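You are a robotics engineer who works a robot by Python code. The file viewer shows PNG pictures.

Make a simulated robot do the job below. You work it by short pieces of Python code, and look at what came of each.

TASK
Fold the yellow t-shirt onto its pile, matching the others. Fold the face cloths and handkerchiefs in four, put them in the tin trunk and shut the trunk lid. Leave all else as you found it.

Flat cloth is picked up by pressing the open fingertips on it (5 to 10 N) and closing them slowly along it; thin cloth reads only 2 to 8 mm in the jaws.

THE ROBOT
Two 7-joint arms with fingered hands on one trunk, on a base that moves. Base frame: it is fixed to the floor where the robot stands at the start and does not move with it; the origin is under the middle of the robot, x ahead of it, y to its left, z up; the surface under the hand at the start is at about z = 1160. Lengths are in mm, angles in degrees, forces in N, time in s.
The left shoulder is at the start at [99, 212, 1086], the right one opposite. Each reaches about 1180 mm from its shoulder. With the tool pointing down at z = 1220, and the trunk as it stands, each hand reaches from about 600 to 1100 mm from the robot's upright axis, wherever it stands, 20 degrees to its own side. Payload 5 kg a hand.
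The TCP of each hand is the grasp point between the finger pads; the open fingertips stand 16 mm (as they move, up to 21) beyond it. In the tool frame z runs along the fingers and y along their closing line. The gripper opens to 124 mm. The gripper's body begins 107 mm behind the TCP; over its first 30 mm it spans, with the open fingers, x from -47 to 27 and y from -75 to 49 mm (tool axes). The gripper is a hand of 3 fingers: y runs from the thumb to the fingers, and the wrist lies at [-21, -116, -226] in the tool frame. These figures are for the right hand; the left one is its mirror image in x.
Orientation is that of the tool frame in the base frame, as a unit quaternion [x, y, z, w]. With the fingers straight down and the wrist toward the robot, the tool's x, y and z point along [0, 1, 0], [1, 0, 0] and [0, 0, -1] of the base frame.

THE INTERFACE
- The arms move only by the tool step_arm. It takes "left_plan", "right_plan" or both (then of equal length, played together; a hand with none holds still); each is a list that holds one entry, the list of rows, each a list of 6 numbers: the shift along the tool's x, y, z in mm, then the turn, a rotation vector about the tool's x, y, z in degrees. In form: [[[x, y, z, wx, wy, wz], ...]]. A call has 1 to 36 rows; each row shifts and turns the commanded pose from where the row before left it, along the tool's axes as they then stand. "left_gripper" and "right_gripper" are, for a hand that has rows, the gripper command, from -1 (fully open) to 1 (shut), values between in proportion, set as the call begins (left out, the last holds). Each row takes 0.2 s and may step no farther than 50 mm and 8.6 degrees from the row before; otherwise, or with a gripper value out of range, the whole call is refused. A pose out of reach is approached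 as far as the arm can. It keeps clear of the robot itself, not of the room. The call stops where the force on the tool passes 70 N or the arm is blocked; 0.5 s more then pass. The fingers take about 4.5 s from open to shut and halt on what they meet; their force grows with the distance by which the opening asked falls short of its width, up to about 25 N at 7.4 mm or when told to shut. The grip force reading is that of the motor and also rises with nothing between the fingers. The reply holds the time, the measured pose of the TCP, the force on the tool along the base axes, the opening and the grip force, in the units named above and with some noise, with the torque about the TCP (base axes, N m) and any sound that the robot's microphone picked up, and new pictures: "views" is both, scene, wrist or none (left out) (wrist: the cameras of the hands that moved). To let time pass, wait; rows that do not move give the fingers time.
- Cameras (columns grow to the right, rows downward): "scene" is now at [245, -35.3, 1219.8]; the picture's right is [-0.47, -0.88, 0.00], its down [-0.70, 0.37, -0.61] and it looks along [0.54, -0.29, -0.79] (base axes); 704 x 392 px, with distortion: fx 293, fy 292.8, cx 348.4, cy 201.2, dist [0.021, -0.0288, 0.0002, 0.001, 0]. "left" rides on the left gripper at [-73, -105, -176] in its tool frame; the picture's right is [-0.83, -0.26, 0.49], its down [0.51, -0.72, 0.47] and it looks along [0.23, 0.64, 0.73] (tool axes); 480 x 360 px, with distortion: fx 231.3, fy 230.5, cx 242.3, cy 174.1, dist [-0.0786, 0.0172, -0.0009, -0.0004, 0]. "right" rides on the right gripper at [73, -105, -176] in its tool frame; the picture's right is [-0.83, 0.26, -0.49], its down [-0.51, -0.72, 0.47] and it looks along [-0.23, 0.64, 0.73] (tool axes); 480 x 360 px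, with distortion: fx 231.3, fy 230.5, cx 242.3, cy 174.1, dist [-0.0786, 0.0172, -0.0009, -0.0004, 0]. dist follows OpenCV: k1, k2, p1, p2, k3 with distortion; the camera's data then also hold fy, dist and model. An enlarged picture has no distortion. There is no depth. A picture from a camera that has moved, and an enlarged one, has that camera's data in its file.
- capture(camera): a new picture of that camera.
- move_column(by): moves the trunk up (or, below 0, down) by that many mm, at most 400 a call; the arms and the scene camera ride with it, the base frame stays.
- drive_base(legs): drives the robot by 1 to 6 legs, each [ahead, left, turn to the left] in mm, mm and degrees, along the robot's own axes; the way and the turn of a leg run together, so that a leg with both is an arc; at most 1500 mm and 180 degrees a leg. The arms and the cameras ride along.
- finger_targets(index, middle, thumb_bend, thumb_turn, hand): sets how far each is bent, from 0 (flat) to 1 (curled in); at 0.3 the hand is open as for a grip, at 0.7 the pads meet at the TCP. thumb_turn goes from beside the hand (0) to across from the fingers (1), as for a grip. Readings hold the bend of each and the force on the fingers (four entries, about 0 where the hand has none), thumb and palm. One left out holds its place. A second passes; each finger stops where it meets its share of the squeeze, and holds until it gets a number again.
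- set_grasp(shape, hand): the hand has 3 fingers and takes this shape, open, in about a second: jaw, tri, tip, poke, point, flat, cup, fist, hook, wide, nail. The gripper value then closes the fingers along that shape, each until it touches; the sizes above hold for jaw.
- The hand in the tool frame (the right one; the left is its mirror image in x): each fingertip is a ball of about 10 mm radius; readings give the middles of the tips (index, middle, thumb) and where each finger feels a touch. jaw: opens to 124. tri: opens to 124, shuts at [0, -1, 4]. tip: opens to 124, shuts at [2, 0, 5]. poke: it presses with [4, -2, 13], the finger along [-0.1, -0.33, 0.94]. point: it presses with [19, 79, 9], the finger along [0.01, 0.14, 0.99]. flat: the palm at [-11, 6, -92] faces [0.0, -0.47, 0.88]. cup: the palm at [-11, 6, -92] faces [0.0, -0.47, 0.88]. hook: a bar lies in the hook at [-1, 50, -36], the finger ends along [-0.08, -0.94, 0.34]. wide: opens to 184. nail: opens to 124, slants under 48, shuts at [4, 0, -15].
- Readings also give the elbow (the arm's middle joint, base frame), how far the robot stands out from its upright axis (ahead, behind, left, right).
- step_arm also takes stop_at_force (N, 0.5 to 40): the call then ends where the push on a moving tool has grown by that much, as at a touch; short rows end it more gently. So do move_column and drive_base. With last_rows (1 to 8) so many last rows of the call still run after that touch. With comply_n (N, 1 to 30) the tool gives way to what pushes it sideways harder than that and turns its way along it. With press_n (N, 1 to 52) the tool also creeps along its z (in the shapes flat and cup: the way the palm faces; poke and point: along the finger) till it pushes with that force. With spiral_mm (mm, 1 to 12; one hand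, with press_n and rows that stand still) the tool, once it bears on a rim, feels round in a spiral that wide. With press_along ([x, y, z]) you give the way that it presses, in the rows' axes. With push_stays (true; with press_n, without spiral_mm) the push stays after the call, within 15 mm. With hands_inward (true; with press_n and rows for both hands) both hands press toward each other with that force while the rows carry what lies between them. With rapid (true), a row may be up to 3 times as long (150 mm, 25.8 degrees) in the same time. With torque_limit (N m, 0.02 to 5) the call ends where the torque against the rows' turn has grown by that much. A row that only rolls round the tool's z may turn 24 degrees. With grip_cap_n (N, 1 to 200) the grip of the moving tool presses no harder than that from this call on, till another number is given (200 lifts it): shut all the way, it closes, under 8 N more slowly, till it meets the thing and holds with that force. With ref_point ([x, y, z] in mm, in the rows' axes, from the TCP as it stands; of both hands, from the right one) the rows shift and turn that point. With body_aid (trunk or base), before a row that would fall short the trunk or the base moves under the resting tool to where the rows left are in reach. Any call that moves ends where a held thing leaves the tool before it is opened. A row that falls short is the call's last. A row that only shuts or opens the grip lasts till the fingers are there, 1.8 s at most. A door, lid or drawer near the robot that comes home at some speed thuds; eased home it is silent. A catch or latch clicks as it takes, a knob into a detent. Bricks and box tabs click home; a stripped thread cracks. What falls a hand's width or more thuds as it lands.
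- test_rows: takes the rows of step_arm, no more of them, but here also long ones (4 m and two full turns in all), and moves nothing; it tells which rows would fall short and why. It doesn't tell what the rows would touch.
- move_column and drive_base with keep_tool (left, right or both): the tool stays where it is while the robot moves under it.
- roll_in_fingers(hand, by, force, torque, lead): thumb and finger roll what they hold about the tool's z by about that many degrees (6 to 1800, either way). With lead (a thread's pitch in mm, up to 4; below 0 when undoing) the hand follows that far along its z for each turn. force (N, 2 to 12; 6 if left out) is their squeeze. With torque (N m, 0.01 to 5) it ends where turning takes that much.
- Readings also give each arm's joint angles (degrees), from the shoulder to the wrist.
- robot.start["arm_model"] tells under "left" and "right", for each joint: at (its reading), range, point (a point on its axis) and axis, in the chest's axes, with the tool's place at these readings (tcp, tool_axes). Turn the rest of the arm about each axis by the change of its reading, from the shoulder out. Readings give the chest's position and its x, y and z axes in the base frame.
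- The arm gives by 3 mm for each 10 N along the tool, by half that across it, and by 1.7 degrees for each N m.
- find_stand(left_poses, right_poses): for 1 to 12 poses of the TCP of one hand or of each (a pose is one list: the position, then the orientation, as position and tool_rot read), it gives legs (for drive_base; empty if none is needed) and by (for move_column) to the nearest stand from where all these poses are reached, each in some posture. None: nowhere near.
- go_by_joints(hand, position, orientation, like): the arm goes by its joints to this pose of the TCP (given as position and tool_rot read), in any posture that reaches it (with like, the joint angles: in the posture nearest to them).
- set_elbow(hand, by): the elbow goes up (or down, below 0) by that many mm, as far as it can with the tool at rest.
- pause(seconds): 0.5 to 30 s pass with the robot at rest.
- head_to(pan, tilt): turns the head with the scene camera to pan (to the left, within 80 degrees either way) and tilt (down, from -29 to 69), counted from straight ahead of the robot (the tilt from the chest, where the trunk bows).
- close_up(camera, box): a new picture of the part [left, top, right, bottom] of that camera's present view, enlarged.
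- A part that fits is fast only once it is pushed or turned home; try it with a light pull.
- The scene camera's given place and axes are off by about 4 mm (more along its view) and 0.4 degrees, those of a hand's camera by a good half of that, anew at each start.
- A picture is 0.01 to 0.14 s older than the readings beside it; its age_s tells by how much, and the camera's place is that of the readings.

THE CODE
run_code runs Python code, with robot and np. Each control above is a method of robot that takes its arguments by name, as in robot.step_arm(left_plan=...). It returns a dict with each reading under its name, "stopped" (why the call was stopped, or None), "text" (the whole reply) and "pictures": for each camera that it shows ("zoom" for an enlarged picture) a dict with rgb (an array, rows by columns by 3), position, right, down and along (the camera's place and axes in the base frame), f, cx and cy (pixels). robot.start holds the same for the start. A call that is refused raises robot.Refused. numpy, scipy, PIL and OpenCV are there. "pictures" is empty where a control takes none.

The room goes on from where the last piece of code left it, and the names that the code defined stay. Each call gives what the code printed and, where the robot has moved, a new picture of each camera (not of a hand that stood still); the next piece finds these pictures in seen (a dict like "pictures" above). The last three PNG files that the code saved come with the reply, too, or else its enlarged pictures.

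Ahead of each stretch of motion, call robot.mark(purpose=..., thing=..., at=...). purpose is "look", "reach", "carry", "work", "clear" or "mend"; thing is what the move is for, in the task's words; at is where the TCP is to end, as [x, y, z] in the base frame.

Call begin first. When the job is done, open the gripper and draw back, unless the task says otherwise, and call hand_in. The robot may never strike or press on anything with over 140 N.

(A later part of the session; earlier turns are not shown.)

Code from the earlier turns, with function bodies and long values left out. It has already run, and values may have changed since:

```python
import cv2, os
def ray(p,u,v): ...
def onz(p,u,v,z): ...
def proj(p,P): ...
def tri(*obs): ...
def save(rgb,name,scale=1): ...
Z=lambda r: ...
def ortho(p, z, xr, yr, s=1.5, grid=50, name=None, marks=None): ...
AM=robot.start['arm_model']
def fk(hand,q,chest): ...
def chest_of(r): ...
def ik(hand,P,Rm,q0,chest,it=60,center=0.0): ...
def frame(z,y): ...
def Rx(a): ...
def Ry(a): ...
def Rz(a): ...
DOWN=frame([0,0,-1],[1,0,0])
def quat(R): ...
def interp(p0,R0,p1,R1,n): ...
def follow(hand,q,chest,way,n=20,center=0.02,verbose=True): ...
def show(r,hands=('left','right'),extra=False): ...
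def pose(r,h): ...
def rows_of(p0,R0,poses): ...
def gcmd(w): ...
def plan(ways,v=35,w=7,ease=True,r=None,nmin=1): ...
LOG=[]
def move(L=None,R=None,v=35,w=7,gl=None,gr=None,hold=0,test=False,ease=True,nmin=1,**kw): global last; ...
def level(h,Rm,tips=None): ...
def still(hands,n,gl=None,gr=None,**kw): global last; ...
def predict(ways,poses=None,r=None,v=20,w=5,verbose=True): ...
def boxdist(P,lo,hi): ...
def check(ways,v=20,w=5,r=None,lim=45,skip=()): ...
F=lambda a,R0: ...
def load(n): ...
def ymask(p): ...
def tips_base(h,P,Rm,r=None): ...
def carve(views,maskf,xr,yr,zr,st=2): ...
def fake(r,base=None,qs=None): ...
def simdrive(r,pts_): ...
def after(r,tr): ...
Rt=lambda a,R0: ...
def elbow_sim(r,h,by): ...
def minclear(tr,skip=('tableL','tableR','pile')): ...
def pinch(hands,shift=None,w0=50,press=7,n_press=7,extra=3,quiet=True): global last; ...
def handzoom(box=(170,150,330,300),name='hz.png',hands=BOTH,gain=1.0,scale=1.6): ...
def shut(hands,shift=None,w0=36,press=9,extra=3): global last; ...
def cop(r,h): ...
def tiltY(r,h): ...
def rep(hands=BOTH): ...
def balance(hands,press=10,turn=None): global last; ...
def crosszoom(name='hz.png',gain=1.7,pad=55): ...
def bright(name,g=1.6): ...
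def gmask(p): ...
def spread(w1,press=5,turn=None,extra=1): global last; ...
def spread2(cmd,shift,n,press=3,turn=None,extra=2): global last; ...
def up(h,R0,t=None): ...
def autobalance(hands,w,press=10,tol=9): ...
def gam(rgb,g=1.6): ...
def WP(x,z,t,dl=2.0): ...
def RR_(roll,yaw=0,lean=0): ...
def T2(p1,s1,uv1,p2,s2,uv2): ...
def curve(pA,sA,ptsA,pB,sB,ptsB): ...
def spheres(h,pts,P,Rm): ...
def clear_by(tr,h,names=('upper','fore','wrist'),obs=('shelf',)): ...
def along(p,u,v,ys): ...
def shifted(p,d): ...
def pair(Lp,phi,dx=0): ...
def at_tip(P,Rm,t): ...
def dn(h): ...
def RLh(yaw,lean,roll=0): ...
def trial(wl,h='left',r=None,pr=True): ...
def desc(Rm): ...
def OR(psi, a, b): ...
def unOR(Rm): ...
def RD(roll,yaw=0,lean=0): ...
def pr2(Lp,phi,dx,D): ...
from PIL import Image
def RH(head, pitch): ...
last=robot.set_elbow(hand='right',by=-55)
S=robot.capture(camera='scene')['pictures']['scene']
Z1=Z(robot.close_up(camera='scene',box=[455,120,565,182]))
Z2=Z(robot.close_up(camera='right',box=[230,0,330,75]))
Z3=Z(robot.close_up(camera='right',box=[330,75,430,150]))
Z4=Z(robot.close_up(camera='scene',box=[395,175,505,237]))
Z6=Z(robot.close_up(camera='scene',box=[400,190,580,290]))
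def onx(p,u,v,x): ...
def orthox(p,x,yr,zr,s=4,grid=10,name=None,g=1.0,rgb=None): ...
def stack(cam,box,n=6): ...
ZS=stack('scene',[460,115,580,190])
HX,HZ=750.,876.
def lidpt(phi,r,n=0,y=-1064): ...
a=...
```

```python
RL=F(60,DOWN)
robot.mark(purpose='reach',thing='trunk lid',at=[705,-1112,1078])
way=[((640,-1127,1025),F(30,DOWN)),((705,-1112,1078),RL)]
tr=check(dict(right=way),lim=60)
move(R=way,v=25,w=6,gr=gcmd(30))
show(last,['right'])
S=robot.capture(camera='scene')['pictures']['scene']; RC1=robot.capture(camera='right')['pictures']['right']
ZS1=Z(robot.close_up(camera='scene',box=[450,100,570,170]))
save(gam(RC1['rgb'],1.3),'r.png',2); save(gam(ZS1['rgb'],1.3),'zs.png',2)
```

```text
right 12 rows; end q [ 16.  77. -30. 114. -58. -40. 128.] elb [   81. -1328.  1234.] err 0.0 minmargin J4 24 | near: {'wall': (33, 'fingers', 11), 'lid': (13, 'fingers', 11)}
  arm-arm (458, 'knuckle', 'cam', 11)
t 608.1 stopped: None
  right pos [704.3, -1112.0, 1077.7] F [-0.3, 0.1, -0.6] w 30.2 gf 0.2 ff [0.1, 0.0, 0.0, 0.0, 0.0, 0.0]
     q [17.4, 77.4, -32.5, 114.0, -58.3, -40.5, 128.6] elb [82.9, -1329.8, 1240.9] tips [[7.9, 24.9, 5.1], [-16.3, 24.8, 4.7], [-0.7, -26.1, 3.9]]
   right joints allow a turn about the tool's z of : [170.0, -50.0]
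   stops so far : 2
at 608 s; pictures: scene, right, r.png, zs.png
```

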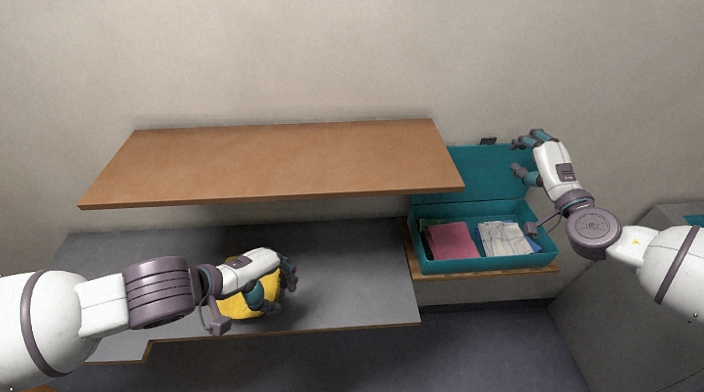

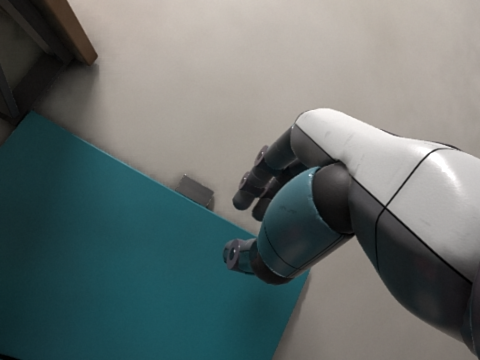

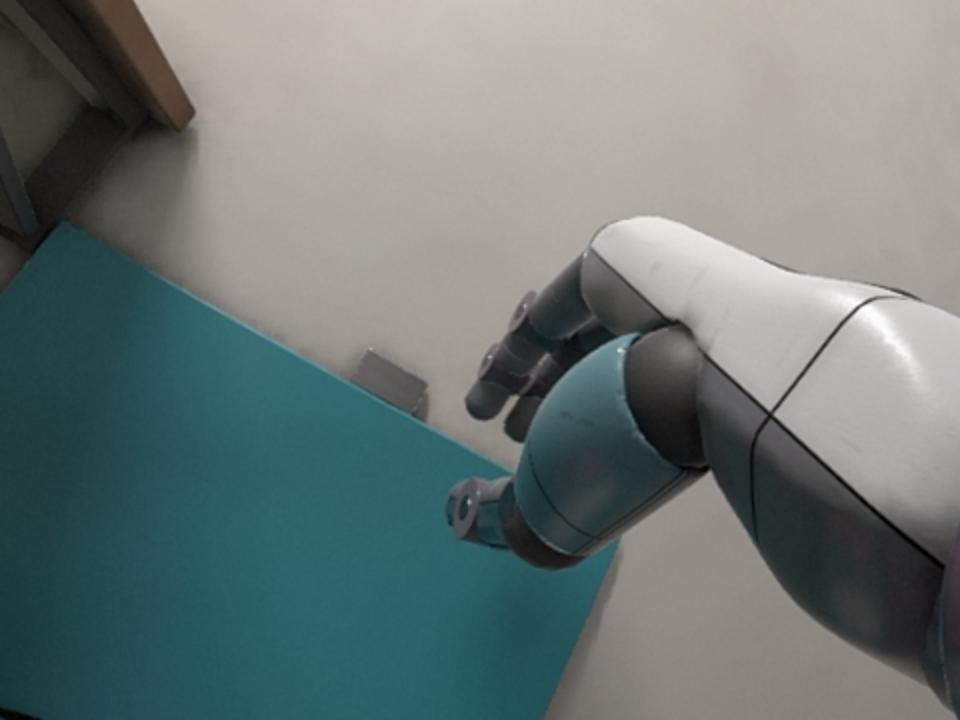

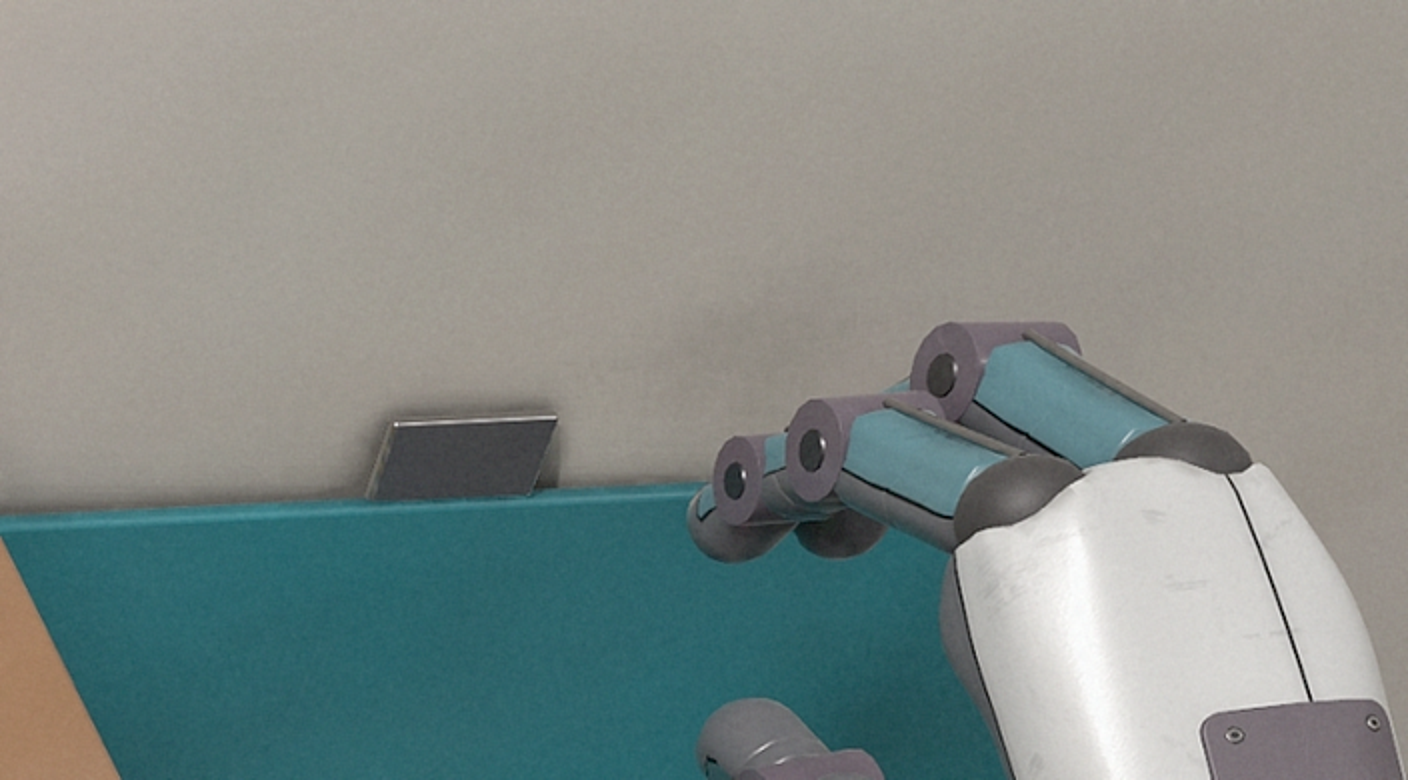

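```python
def tips(r=None,h='right'):
    r=r or last; P,Rm=pose(r,h); return np.array([P+Rm@np.array(t) for t in r[h+'_fingertips']])
TP=tips(); print(TP.round(1))
ZR1=Z(robot.close_up(camera='right',box=[160,160,280,250]))
def drawtips(z,name,s=2,g=1.4,TP=None,extra=()):
    TP=tips() if TP is None else TP
    im=np.array(Image.fromarray(np.array(gam(z['rgb'],g),np.uint8)).resize((z['rgb'].shape[1]*s,z['rgb'].shape[0]*s),Image.BICUBIC))
    for t in TP:
        uv=proj(z,t)[0]*s+(s-1)/2; d=(t-np.array(z['position']))@np.array(z['along'])
        cv2.circle(im,(int(uv[0]),int(uv[1])),int(10*z['f']/d*s),(255,255,0),1); cv2.circle(im,(int(uv[0]),int(uv[1])),2,(255,255,0),-1)
    for t in extra:
        uv=proj(z,t)[0]*s+(s-1)/2; cv2.circle(im,(int(uv[0]),int(uv[1])),3,(255,0,255),-1)
    save(im,name)
drawtips(ZR1,'zr.png'); drawtips(ZS1,'zs.png')
ZR2=Z(robot.close_up(camera='right',box=[10,40,130,130])); save(gam(ZR2['rgb'],1.8),'zr2.png',2)
```

```text
[[  721.2 -1104.1  1096.7]
 [  720.9 -1128.3  1096.7]
 [  694.5 -1112.6  1053.2]]
at 608 s; pictures: zr.png, zs.png, zr2.png
```

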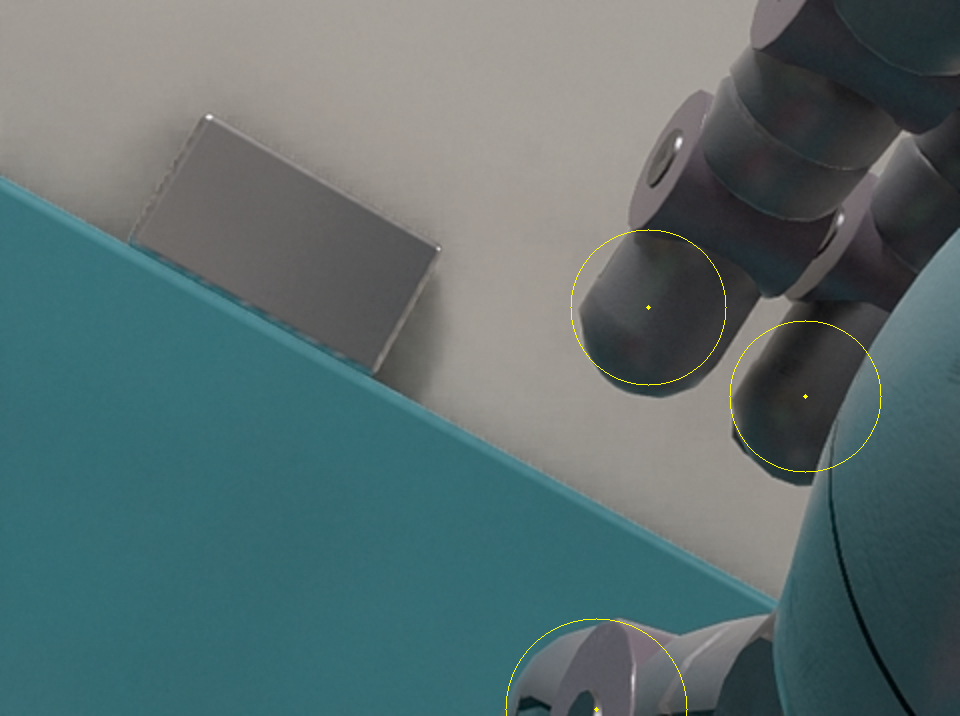

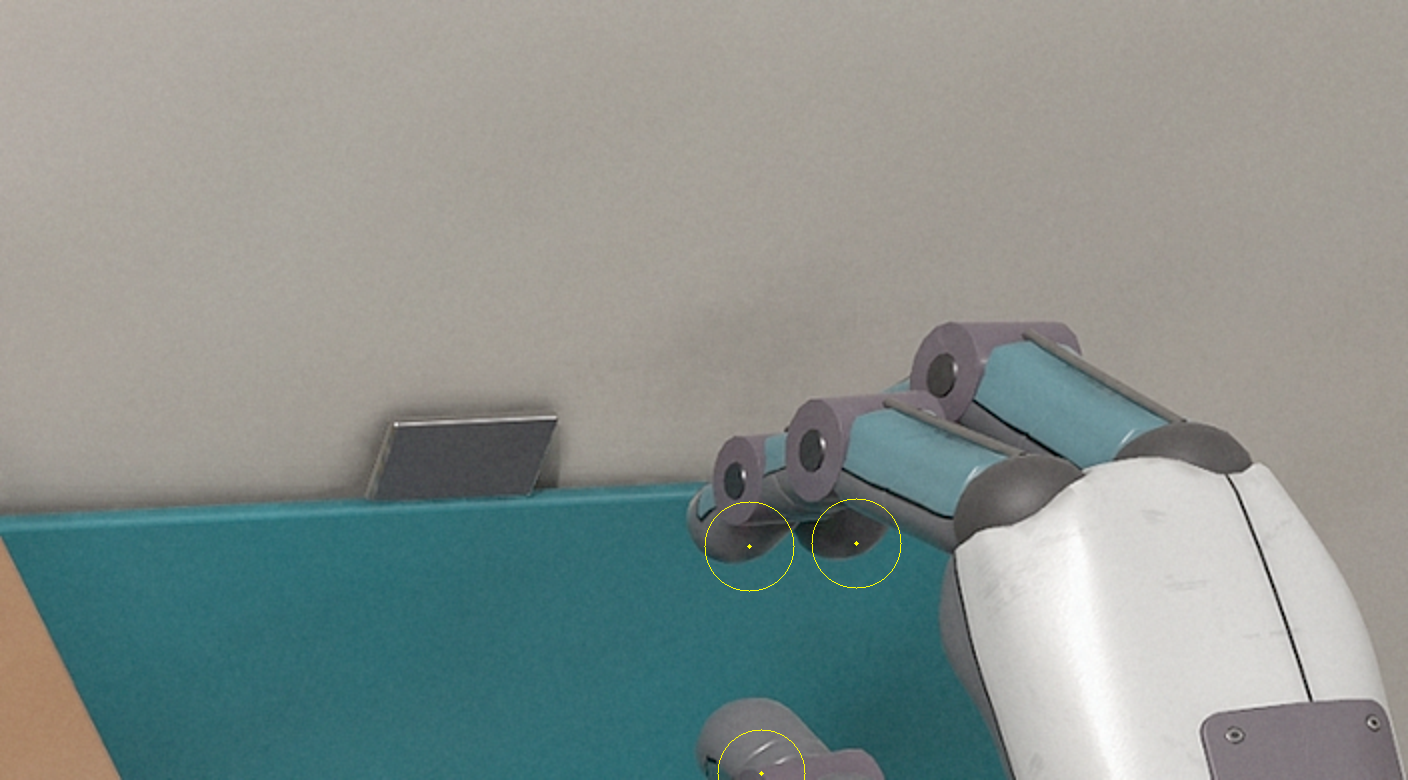

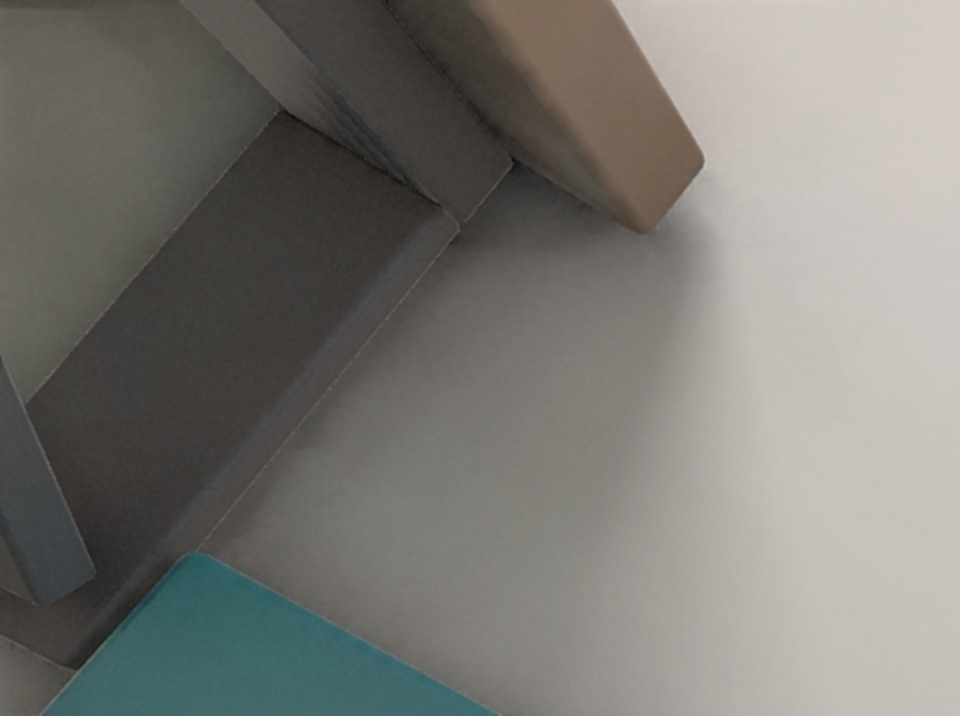

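```python
dS=np.array([17,29]); dR=np.array([-8,-12])
for nm,a,b in (('tab TL',(396,425),(209,118)),('tab TR',(556,418),(439,248)),('tab BR',(532,495),(376,371)),('tab BL',(376,499),(136,240))):
    P,e=tri((ZS1,*((np.array(a)+dS)/2)),(ZR1,*((np.array(b)+dR)/2))); print(nm,P.round(1),e)
for x in (760,765,770):
    print(x,'edge',onx(ZR1,(600-8)/2,(500-12)/2,x).round(1),onx(ZR1,(770-8)/2,(598-12)/2,x).round(1),'tab',onx(ZR1,(209-8)/2,(118-12)/2,x).round(1),onx(ZR1,(439-8)/2,(248-12)/2,x).round(1))
    print('   scene edge',onx(ZS1,(650+17)/2,(497+29)/2,x).round(1))
```

```text
tab TL [  763.6 -1044.7  1094.2] [0.5, 0.5]
tab TR [  764.2 -1082.7  1094.2] [0.5, 0.5]
tab BR [  761.7 -1083.1  1074.4] [0.7, 0.7]
tab BL [  761.3 -1045.   1074.8] [1.0, 1.0]
760 edge [  760.  -1120.8  1073. ] [  760.  -1151.8  1072.2] tab [  760.  -1044.2  1093.6] [  760.  -1081.5  1093.6]
   scene edge [  760.  -1111.6  1074.1]
765 edge [  765.  -1122.3  1072.9] [  765.  -1153.9  1072.1] tab [  765.  -1044.3  1094. ] [  765.  -1082.3  1093.9]
   scene edge [  765.  -1115.3  1070.4]
770 edge [  770.  -1123.9  1072.8] [  770.  -1156.1  1072. ] tab [  770.  -1044.4  1094.3] [  770.  -1083.1  1094.2]
   scene edge [  770.  -1119.   1066.7]
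at 608 s; pictures: none, as the robot has not moved
```

```python
robot.mark(purpose='reach',thing='trunk lid',at=[741,-1110,1068])
P0,R0=pose(last,'right')
pts=[np.array([x,y,z],float) for x,y,z in ((709,-1111.6,1077),(714,-1111.2,1076),(719,-1110.8,1075),(724,-1110.4,1073.5),(728.5,-1110,1072),(732,-1110,1071),(734.5,-1110,1070.3),(736.5,-1110,1069.8),(738,-1110,1069.5),(739.2,-1110,1069.3),(740.4,-1110,1069.1),(741.5,-1110,1069),(742.5,-1110,1069),(743.5,-1110,1069),(744.5,-1110,1069),(745.5,-1110,1069),(746.5,-1110,1069),(747.5,-1110,1069))]
rows=rows_of(P0,R0,[(p,RL) for p in pts])
last=robot.step_arm(right_plan=[rows],stop_at_force=2.0); LOG.append(last)
show(last,['right']); print(tips().round(1)); print(last['text'][:300])
ZS2=Z(robot.close_up(camera='scene',box=[470,110,550,160])); ZR2=Z(robot.close_up(camera='right',box=[180,160,290,245]))
drawtips(ZS2,'zs.png'); drawtips(ZR2,'zr.png')
```

```text
t 612.0 stopped: stopped in row 17 (right hand): the force on the tool changed by as much as was asked; the commanded pose now lies on the row's line, as far along as the tool got
  right pos [744.2, -1109.9, 1069.3] F [-1.8, 0.1, -0.2] w 29.4 gf 0.1 ff [1.4, 0.0, 0.1, 0.0, 0.0, 0.0]
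     q [22.4, 70.8, -32.6, 108.6, -58.6, -35.2, 124.7] elb [103.1, -1311.9, 1193.9] tips [[7.8, 24.7, 5.3], [-16.1, 24.0, 4.0], [-0.7, -26.1, 3.9]]
   right_touch : [[12.8, 25.0, 15.2], None, None]
   right joints allow a turn about the tool's z of : [180.0, -60.0]
   stops so far : 2
   stopped in row 17 (right hand) : the force on the tool changed by as much as was asked; the commanded pose now lies on the row's line, as far along as the tool got
[[  761.  -1102.   1088.1]
 [  759.6 -1125.9  1088.2]
 [  734.6 -1110.7  1044.7]]
time: 612.0
left_position: [444.6, -530.5, 943.2]
left_tool_rot: [0.858, 0.499, -0.072, 0.101]
left_wrist_force: [-0.1, 0.2, -0.2]
left_moment: [-0.03, -0.02, 0.02]
left_grip_width: 28.1
left_finger_force: 0.0
left_shape: jaw
left_bend: [0.6, 0.6, 0.61, 1.0]
left_finger forces: [0.0, 0.0, 0.0, 0.1,
at 612 s; pictures: scene, right, zs.png, zr.png
```

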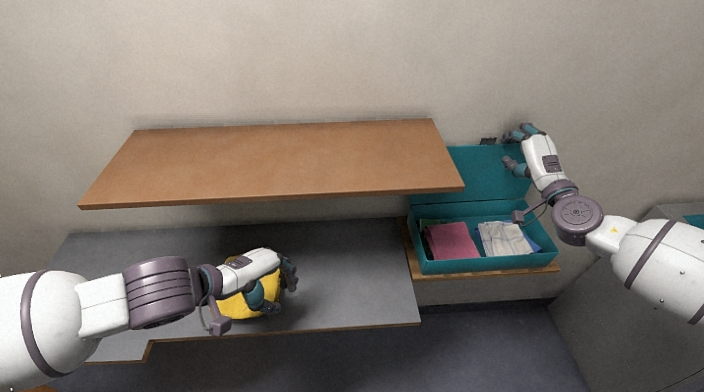

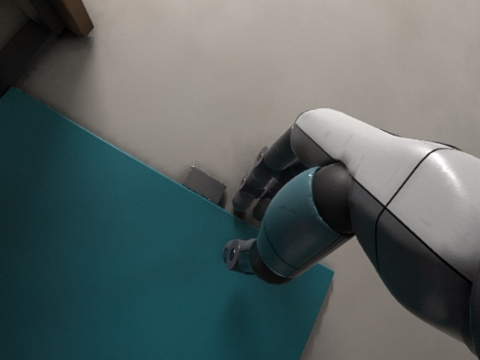

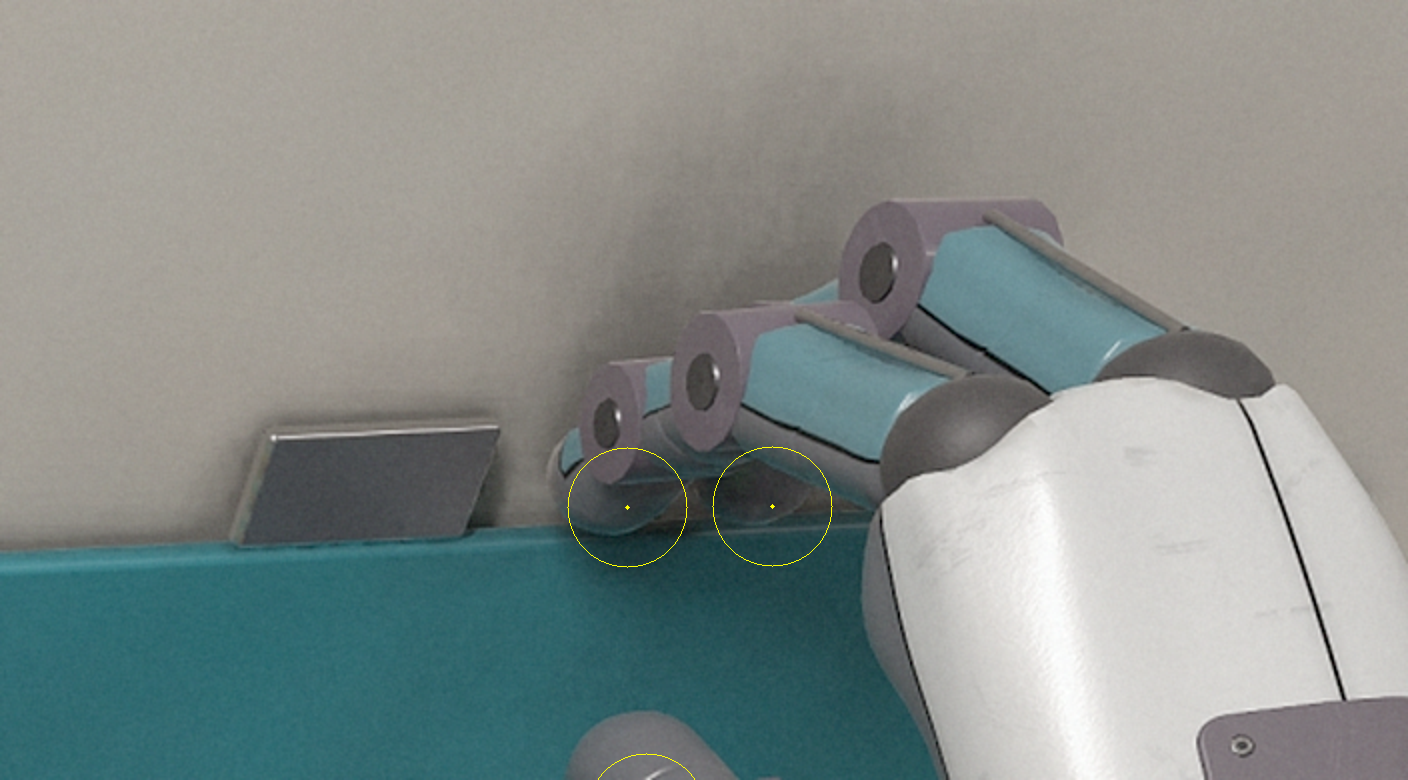

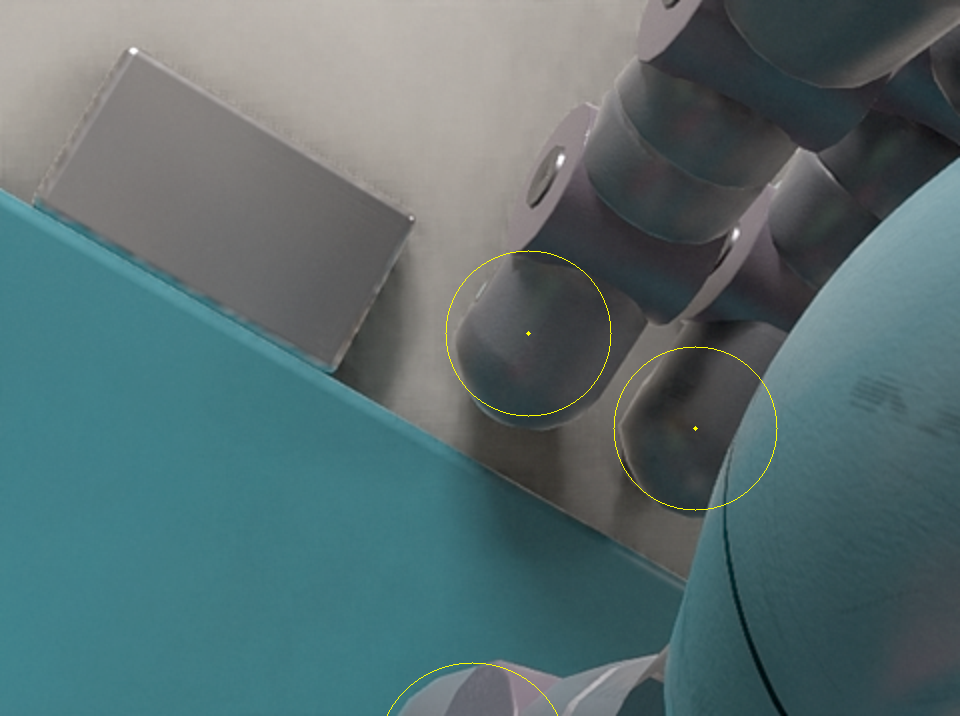

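```python
robot.mark(purpose='work',thing='trunk lid',at=[744,-1110,1062])
P0,R0=pose(last,'right')
dn=(R0.T@np.array([0,0,-1.])).round(3).tolist()
rows=[list(R0.T@np.array([-0.6,0,-1.5]))+[0,0,0]]+[list(R0.T@np.array([-0.2,0,-1.5]))+[0,0,0]]+[[0]*6]*5
last=robot.step_arm(right_plan=[[[float(v) for v in r] for r in rows]],press_n=5,press_along=dn); LOG.append(last)
show(last,['right']); print(tips().round(1))
def touches(r=None,h='right'):
    r=r or last; P,Rm=pose(r,h)
    return [None if t is None else (P+Rm@np.array(t)).round(1) for t in r.get(h+'_touch',[])]
print(touches())
ZR2=Z(robot.close_up(camera='right',box=[180,160,290,245])); drawtips(ZR2,'zr.png')
```

```text
t 613.9 stopped: None
  right pos [742.4, -1109.7, 1061.2] F [-2.6, 0.3, 6.0] w 29.4 gf 0.0 ff [1.6, 5.4, 0.0, 0.0, 0.0, 0.0]
     q [21.6, 70.0, -32.4, 107.9, -60.7, -35.5, 125.7] elb [102.1, -1310.0, 1186.9] tips [[7.4, 25.1, 5.6], [-15.8, 26.2, 6.6], [-0.7, -26.1, 3.9]]
   left_mean force : [-0.04, 0.15, -0.26]
   right_mean force : [-2.31, 0.48, 3.82]
   right_touch : [[8.7, 21.3, 11.7], [-17.2, 21.5, 12.8], None]
   right joints allow a turn about the tool's z of : [180.0, -60.0]
   stops so far : 2
[[  759.6 -1102.2  1080.3]
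 [  761.  -1125.3  1080.9]
 [  733.  -1110.6  1036.5]]
[array([  763. , -1100.9,  1074. ]), array([  764.1, -1126.8,  1073.8]), None]
at 614 s; pictures: scene, right, zr.png
```

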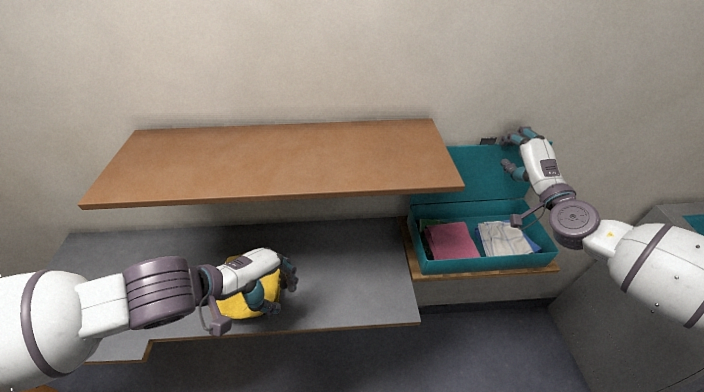

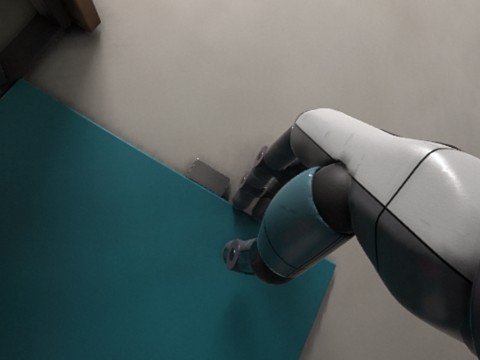

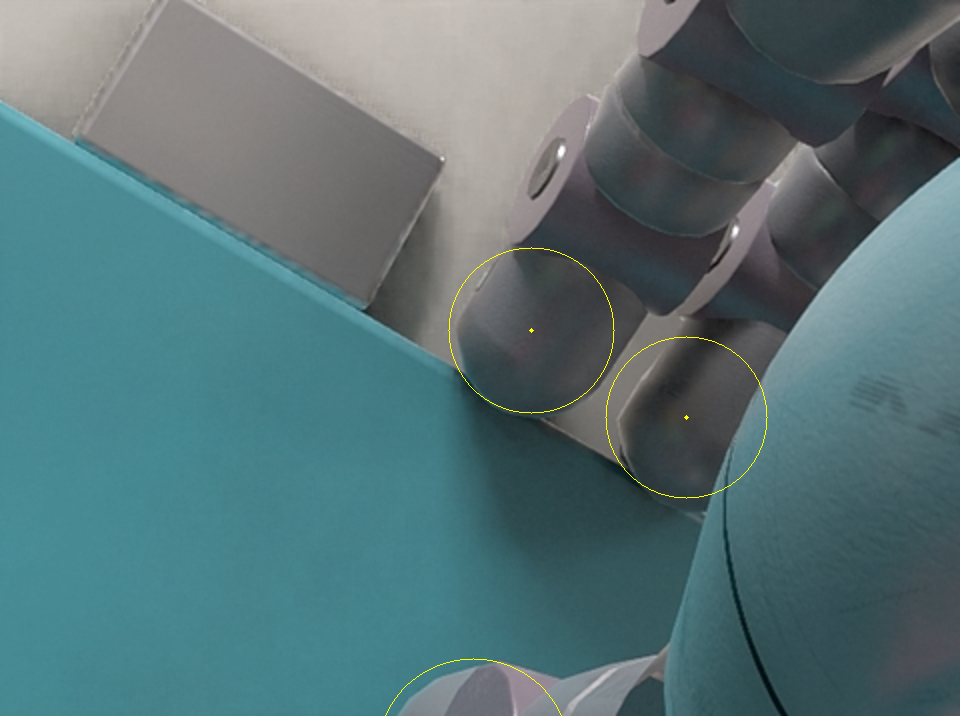

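```python
robot.mark(purpose='work',thing='trunk lid',at=[700,-1110,1060])
P0,R0=pose(last,'right')
steps=[1,2,3,4,5,6,6,6,5,3,1]
rows=[[float(v) for v in R0.T@np.array([-s,0,0.])]+[0,0,0] for s in steps]
last=robot.step_arm(right_plan=[rows],press_n=5,press_along=dn); LOG.append(last)
show(last,['right']); print(tips().round(1)); print(touches())
ZS2=Z(robot.close_up(camera='scene',box=[420,100,600,290])); save(gam(ZS2['rgb'],1.3),'zs.png',2)
ZR2=Z(robot.close_up(camera='right',box=[160,150,300,290])); drawtips(ZR2,'zr.png')
```

```text
t 616.4 stopped: None
  right pos [701.3, -1109.7, 1062.0] F [-1.0, 0.0, 4.9] w 30.4 gf 0.1 ff [0.0, 5.6, 0.1, 0.1, 0.0, 0.1]
     q [15.0, 75.2, -30.9, 112.9, -62.0, -40.6, 129.1] elb [80.0, -1325.1, 1221.8] tips [[7.4, 25.1, 5.6], [-15.9, 22.5, 4.0], [-0.7, -26.1, 3.9]]
   right_touch : [None, [-18.1, 19.3, 15.0], None]
   right joints allow a turn about the tool's z of : [170.0, -60.0]
   stops so far : 2
[[  718.4 -1102.1  1081.1]
 [  715.8 -1125.4  1079.8]
 [  691.9 -1110.6  1037.3]]
[None, array([  723.8, -1127.7,  1071.7]), None]
at 616 s; pictures: scene, right, zs.png, zr.png
```

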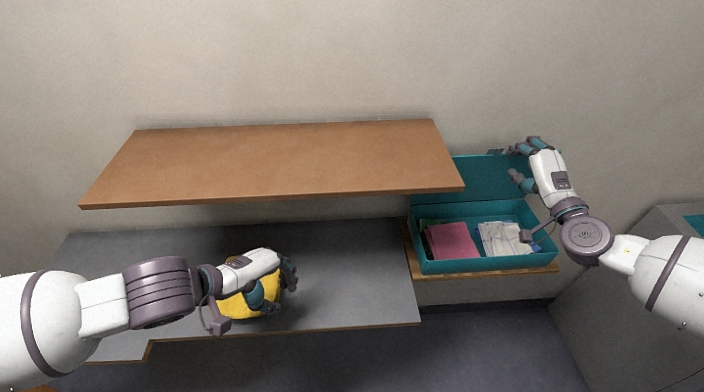

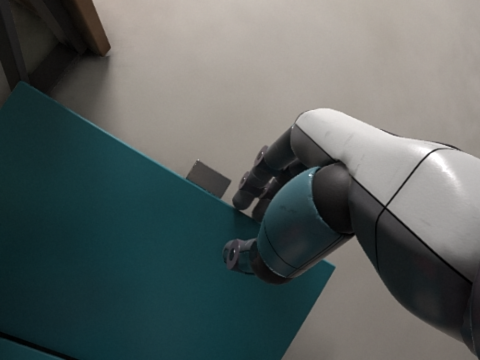

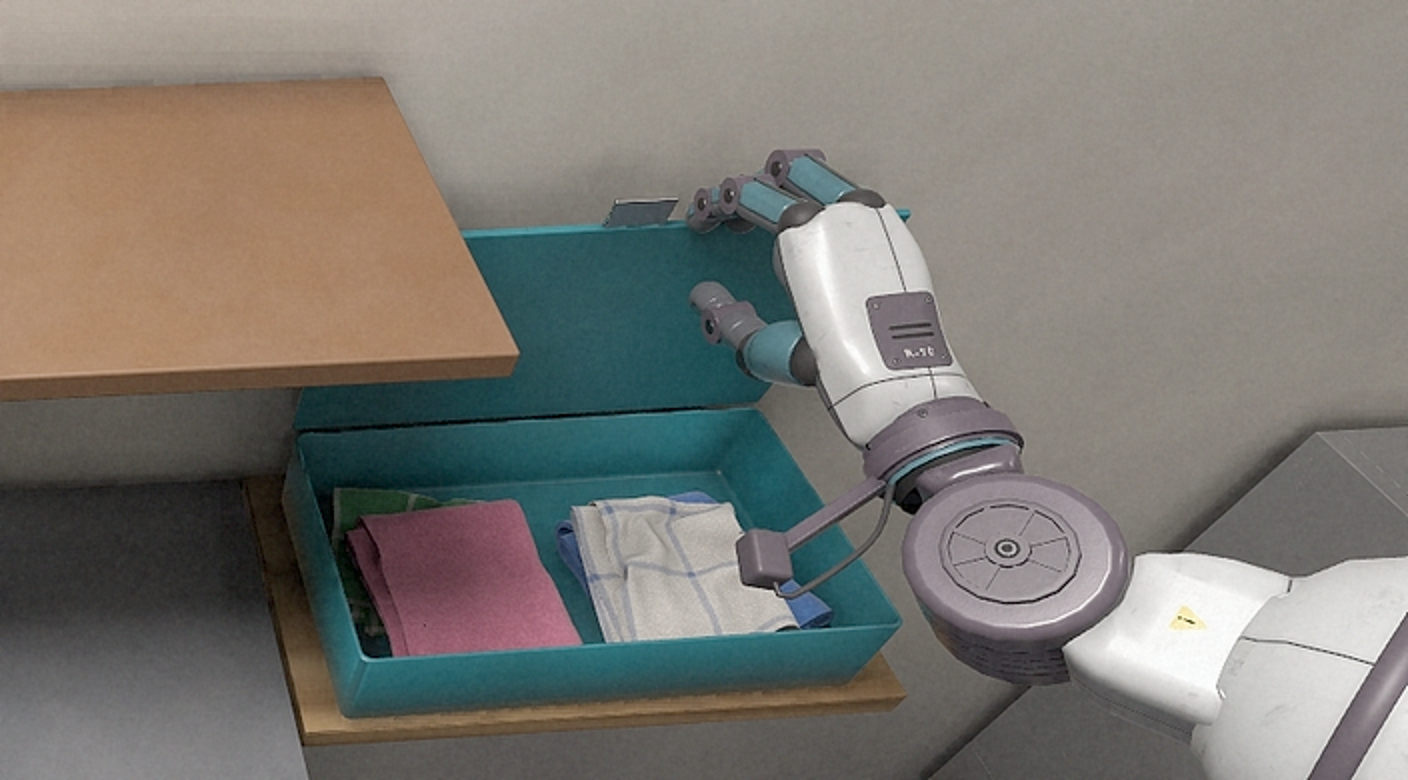

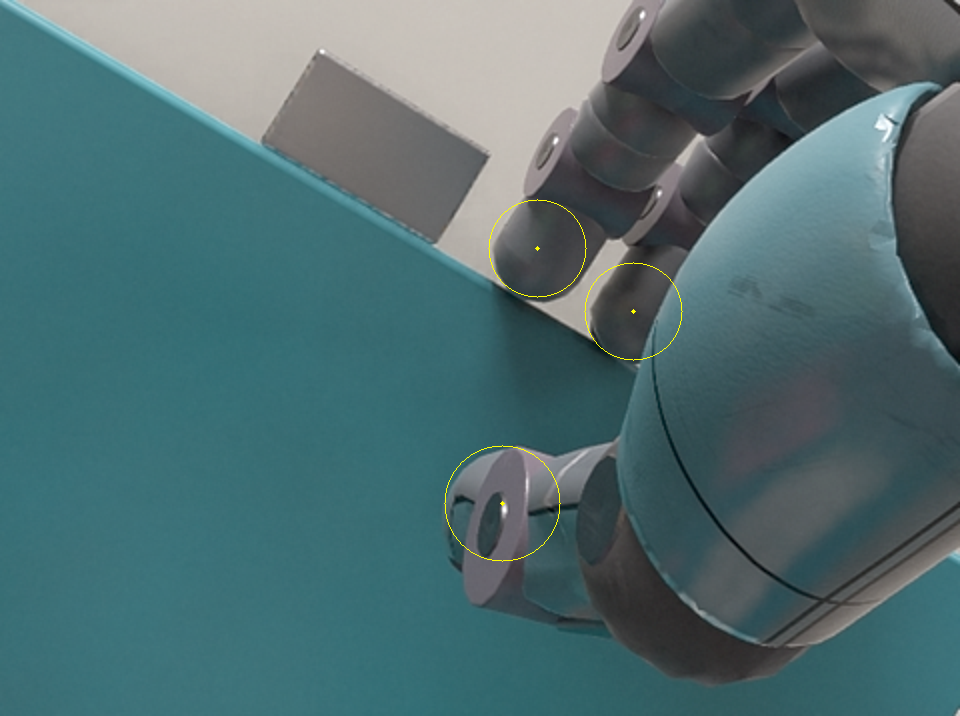

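```python
HX,HZ=748.,877.
TH=np.array([-0.7,-26.1,3.9]); FG=np.array([-4,24,4.8])
P0,R0=pose(last,'right'); C0=P0+R0@FG
def polar(P):
    d=np.array([P[0]-HX,P[2]-HZ]); return round(float(np.degrees(np.arctan2(d[1],-d[0]))),1), round(float(np.hypot(*d)),1)
A=78
RA=F(A,DOWN)
way1=[(C0+[0,0,0.3]-F(70,DOWN)@FG,F(70,DOWN)),(C0+[0.5,0,1.5]-RA@FG,RA)]
print('thumb after turn',(way1[-1][0]+RA@TH).round(1),polar(way1[-1][0]+RA@TH))
way2=[]
for phi,r,y in ((81,170,-1109),(77,184,-1103),(70,190,-1088),(61,193,-1068),(50,203,-1064),(35,209,-1064),(18,210,-1064)):
    th=lidpt(phi,r,-13,y); way2.append((th-RA@TH,RA)); print(phi,th.round(),(th-RA@TH).round())
tr=check(dict(right=way1+way2+[(lidpt(0,215,-13)-RA@TH,RA)]),lim=50,skip=('lid',))
Q=np.array([t[0] for t in tr['right']]); print(Q[::3].round())
```

```text
thumb after turn [  706.4 -1110.2  1033.3] (75.1, 161.7)
81 [  709. -1109.  1043.] [  710. -1108.  1069.]
77 [  694. -1103.  1053.] [  696. -1102.  1080.]
70 [  671. -1088.  1051.] [  672. -1087.  1077.]
61 [  643. -1068.  1039.] [  645. -1067.  1066.]
50 [  608. -1064.  1024.] [  609. -1063.  1050.]
35 [  569. -1064.   986.] [  571. -1063.  1013.]
18 [  544. -1064.   930.] [  546. -1063.   956.]
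right 21 rows; end q [  -2.   61.  -39.  102. -104.  -71.  149.] elb [    7. -1274.  1108.] err 0.0 minmargin J7 23 | near: {'wall': (36, 'fingers', 4), 'trF': (14, 'thumbtip', 18)}
  arm-arm (406, 'knuckle', 'cam', 9)
[[  15.   74.  -31.  112.  -65.  -42.  131.]
 [  14.   66.  -31.  105.  -88.  -50.  145.]
 [  10.   69.  -29.  111.  -86.  -54.  141.]
 [   4.   70.  -30.  116.  -87.  -60.  139.]
 [  -1.   71.  -32.  116.  -91.  -66.  141.]
 [  -3.   68.  -35.  112.  -97.  -69.  144.]
 [  -3.   63.  -38.  105. -102.  -70.  147.]]
at 616 s; pictures: none, as the robot has not moved
```

```python
robot.mark(purpose='work',thing='trunk lid',at=[696,-1102,1080])
move(R=way1+way2[:2],v=[6,6,4,6],w=4)
show(last,['right']); print(tips().round(1)); print(touches())
ZS2=Z(robot.close_up(camera='scene',box=[420,100,600,290])); save(gam(ZS2['rgb'],1.3),'zs.png',2)
ZR2=Z(robot.close_up(camera='right',box=[160,150,300,290])); drawtips(ZR2,'zr.png')
```

```text
t 619.1 stopped: None
  right pos [696.0, -1103.0, 1077.1] F [-0.3, 0.6, -0.2] w 29.9 gf 0.0 ff [0.0, 0.0, 0.0, 0.0, 0.0, 0.0]
     q [12.5, 67.8, -29.4, 108.2, -85.6, -51.0, 142.7] elb [75.0, -1303.2, 1164.1] tips [[7.4, 25.1, 5.6], [-15.5, 23.9, 5.2], [-0.7, -26.1, 3.9]]
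   right joints allow a turn about the tool's z of : [220.0, -90.0]
   stops so far : 2
[[  706.9 -1095.7  1100.4]
 [  706.2 -1118.6  1099.2]
 [  694.2 -1103.5  1050.8]]
[]
at 619 s; pictures: scene, right, zs.png, zr.png
```

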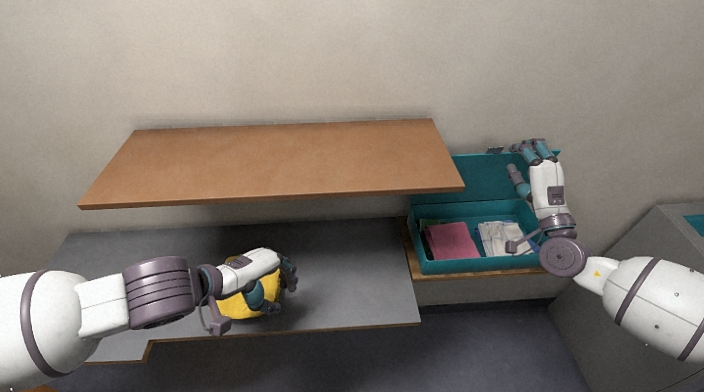

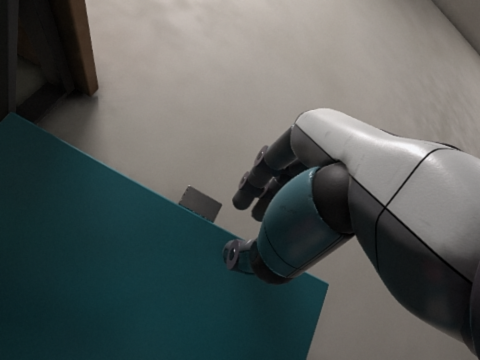

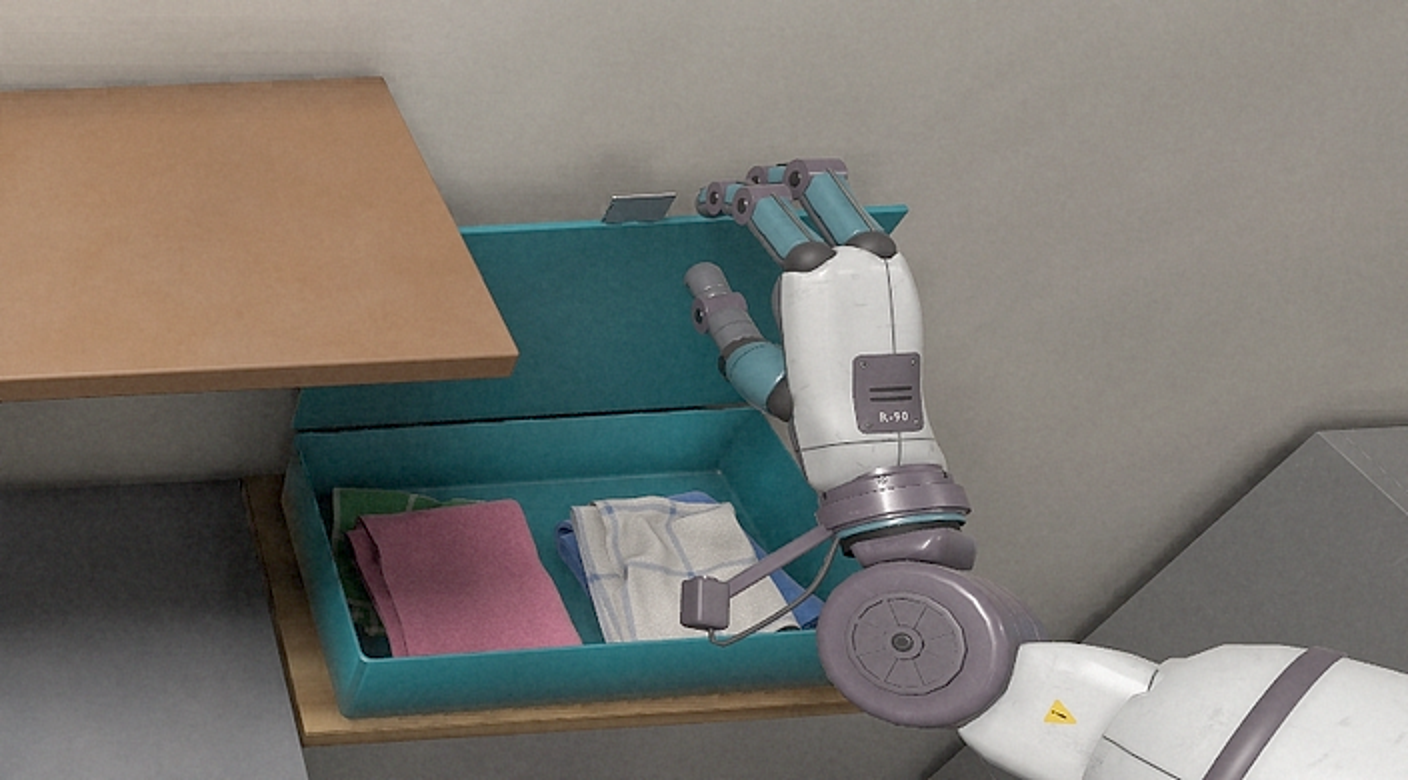

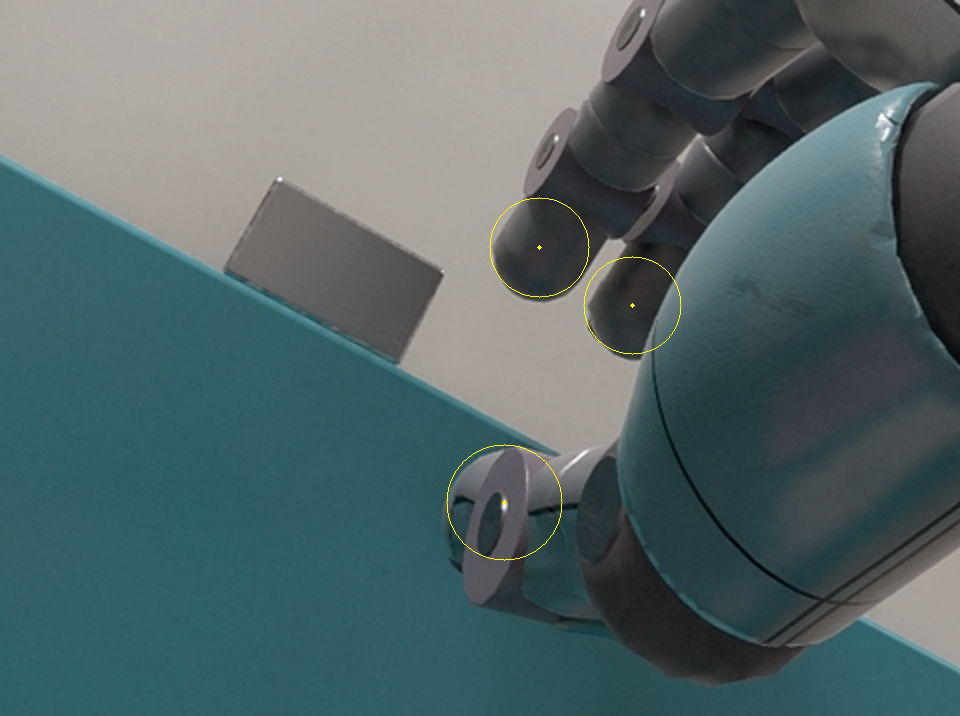

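```python
ZS3=Z(robot.close_up(camera='scene',box=[470,120,550,180])); ZR3=Z(robot.close_up(camera='right',box=[160,160,280,260]))
drawtips(ZS3,'zs.png'); drawtips(ZR3,'zr.png')
```

```text
at 619 s; pictures: zs.png, zr.png
```

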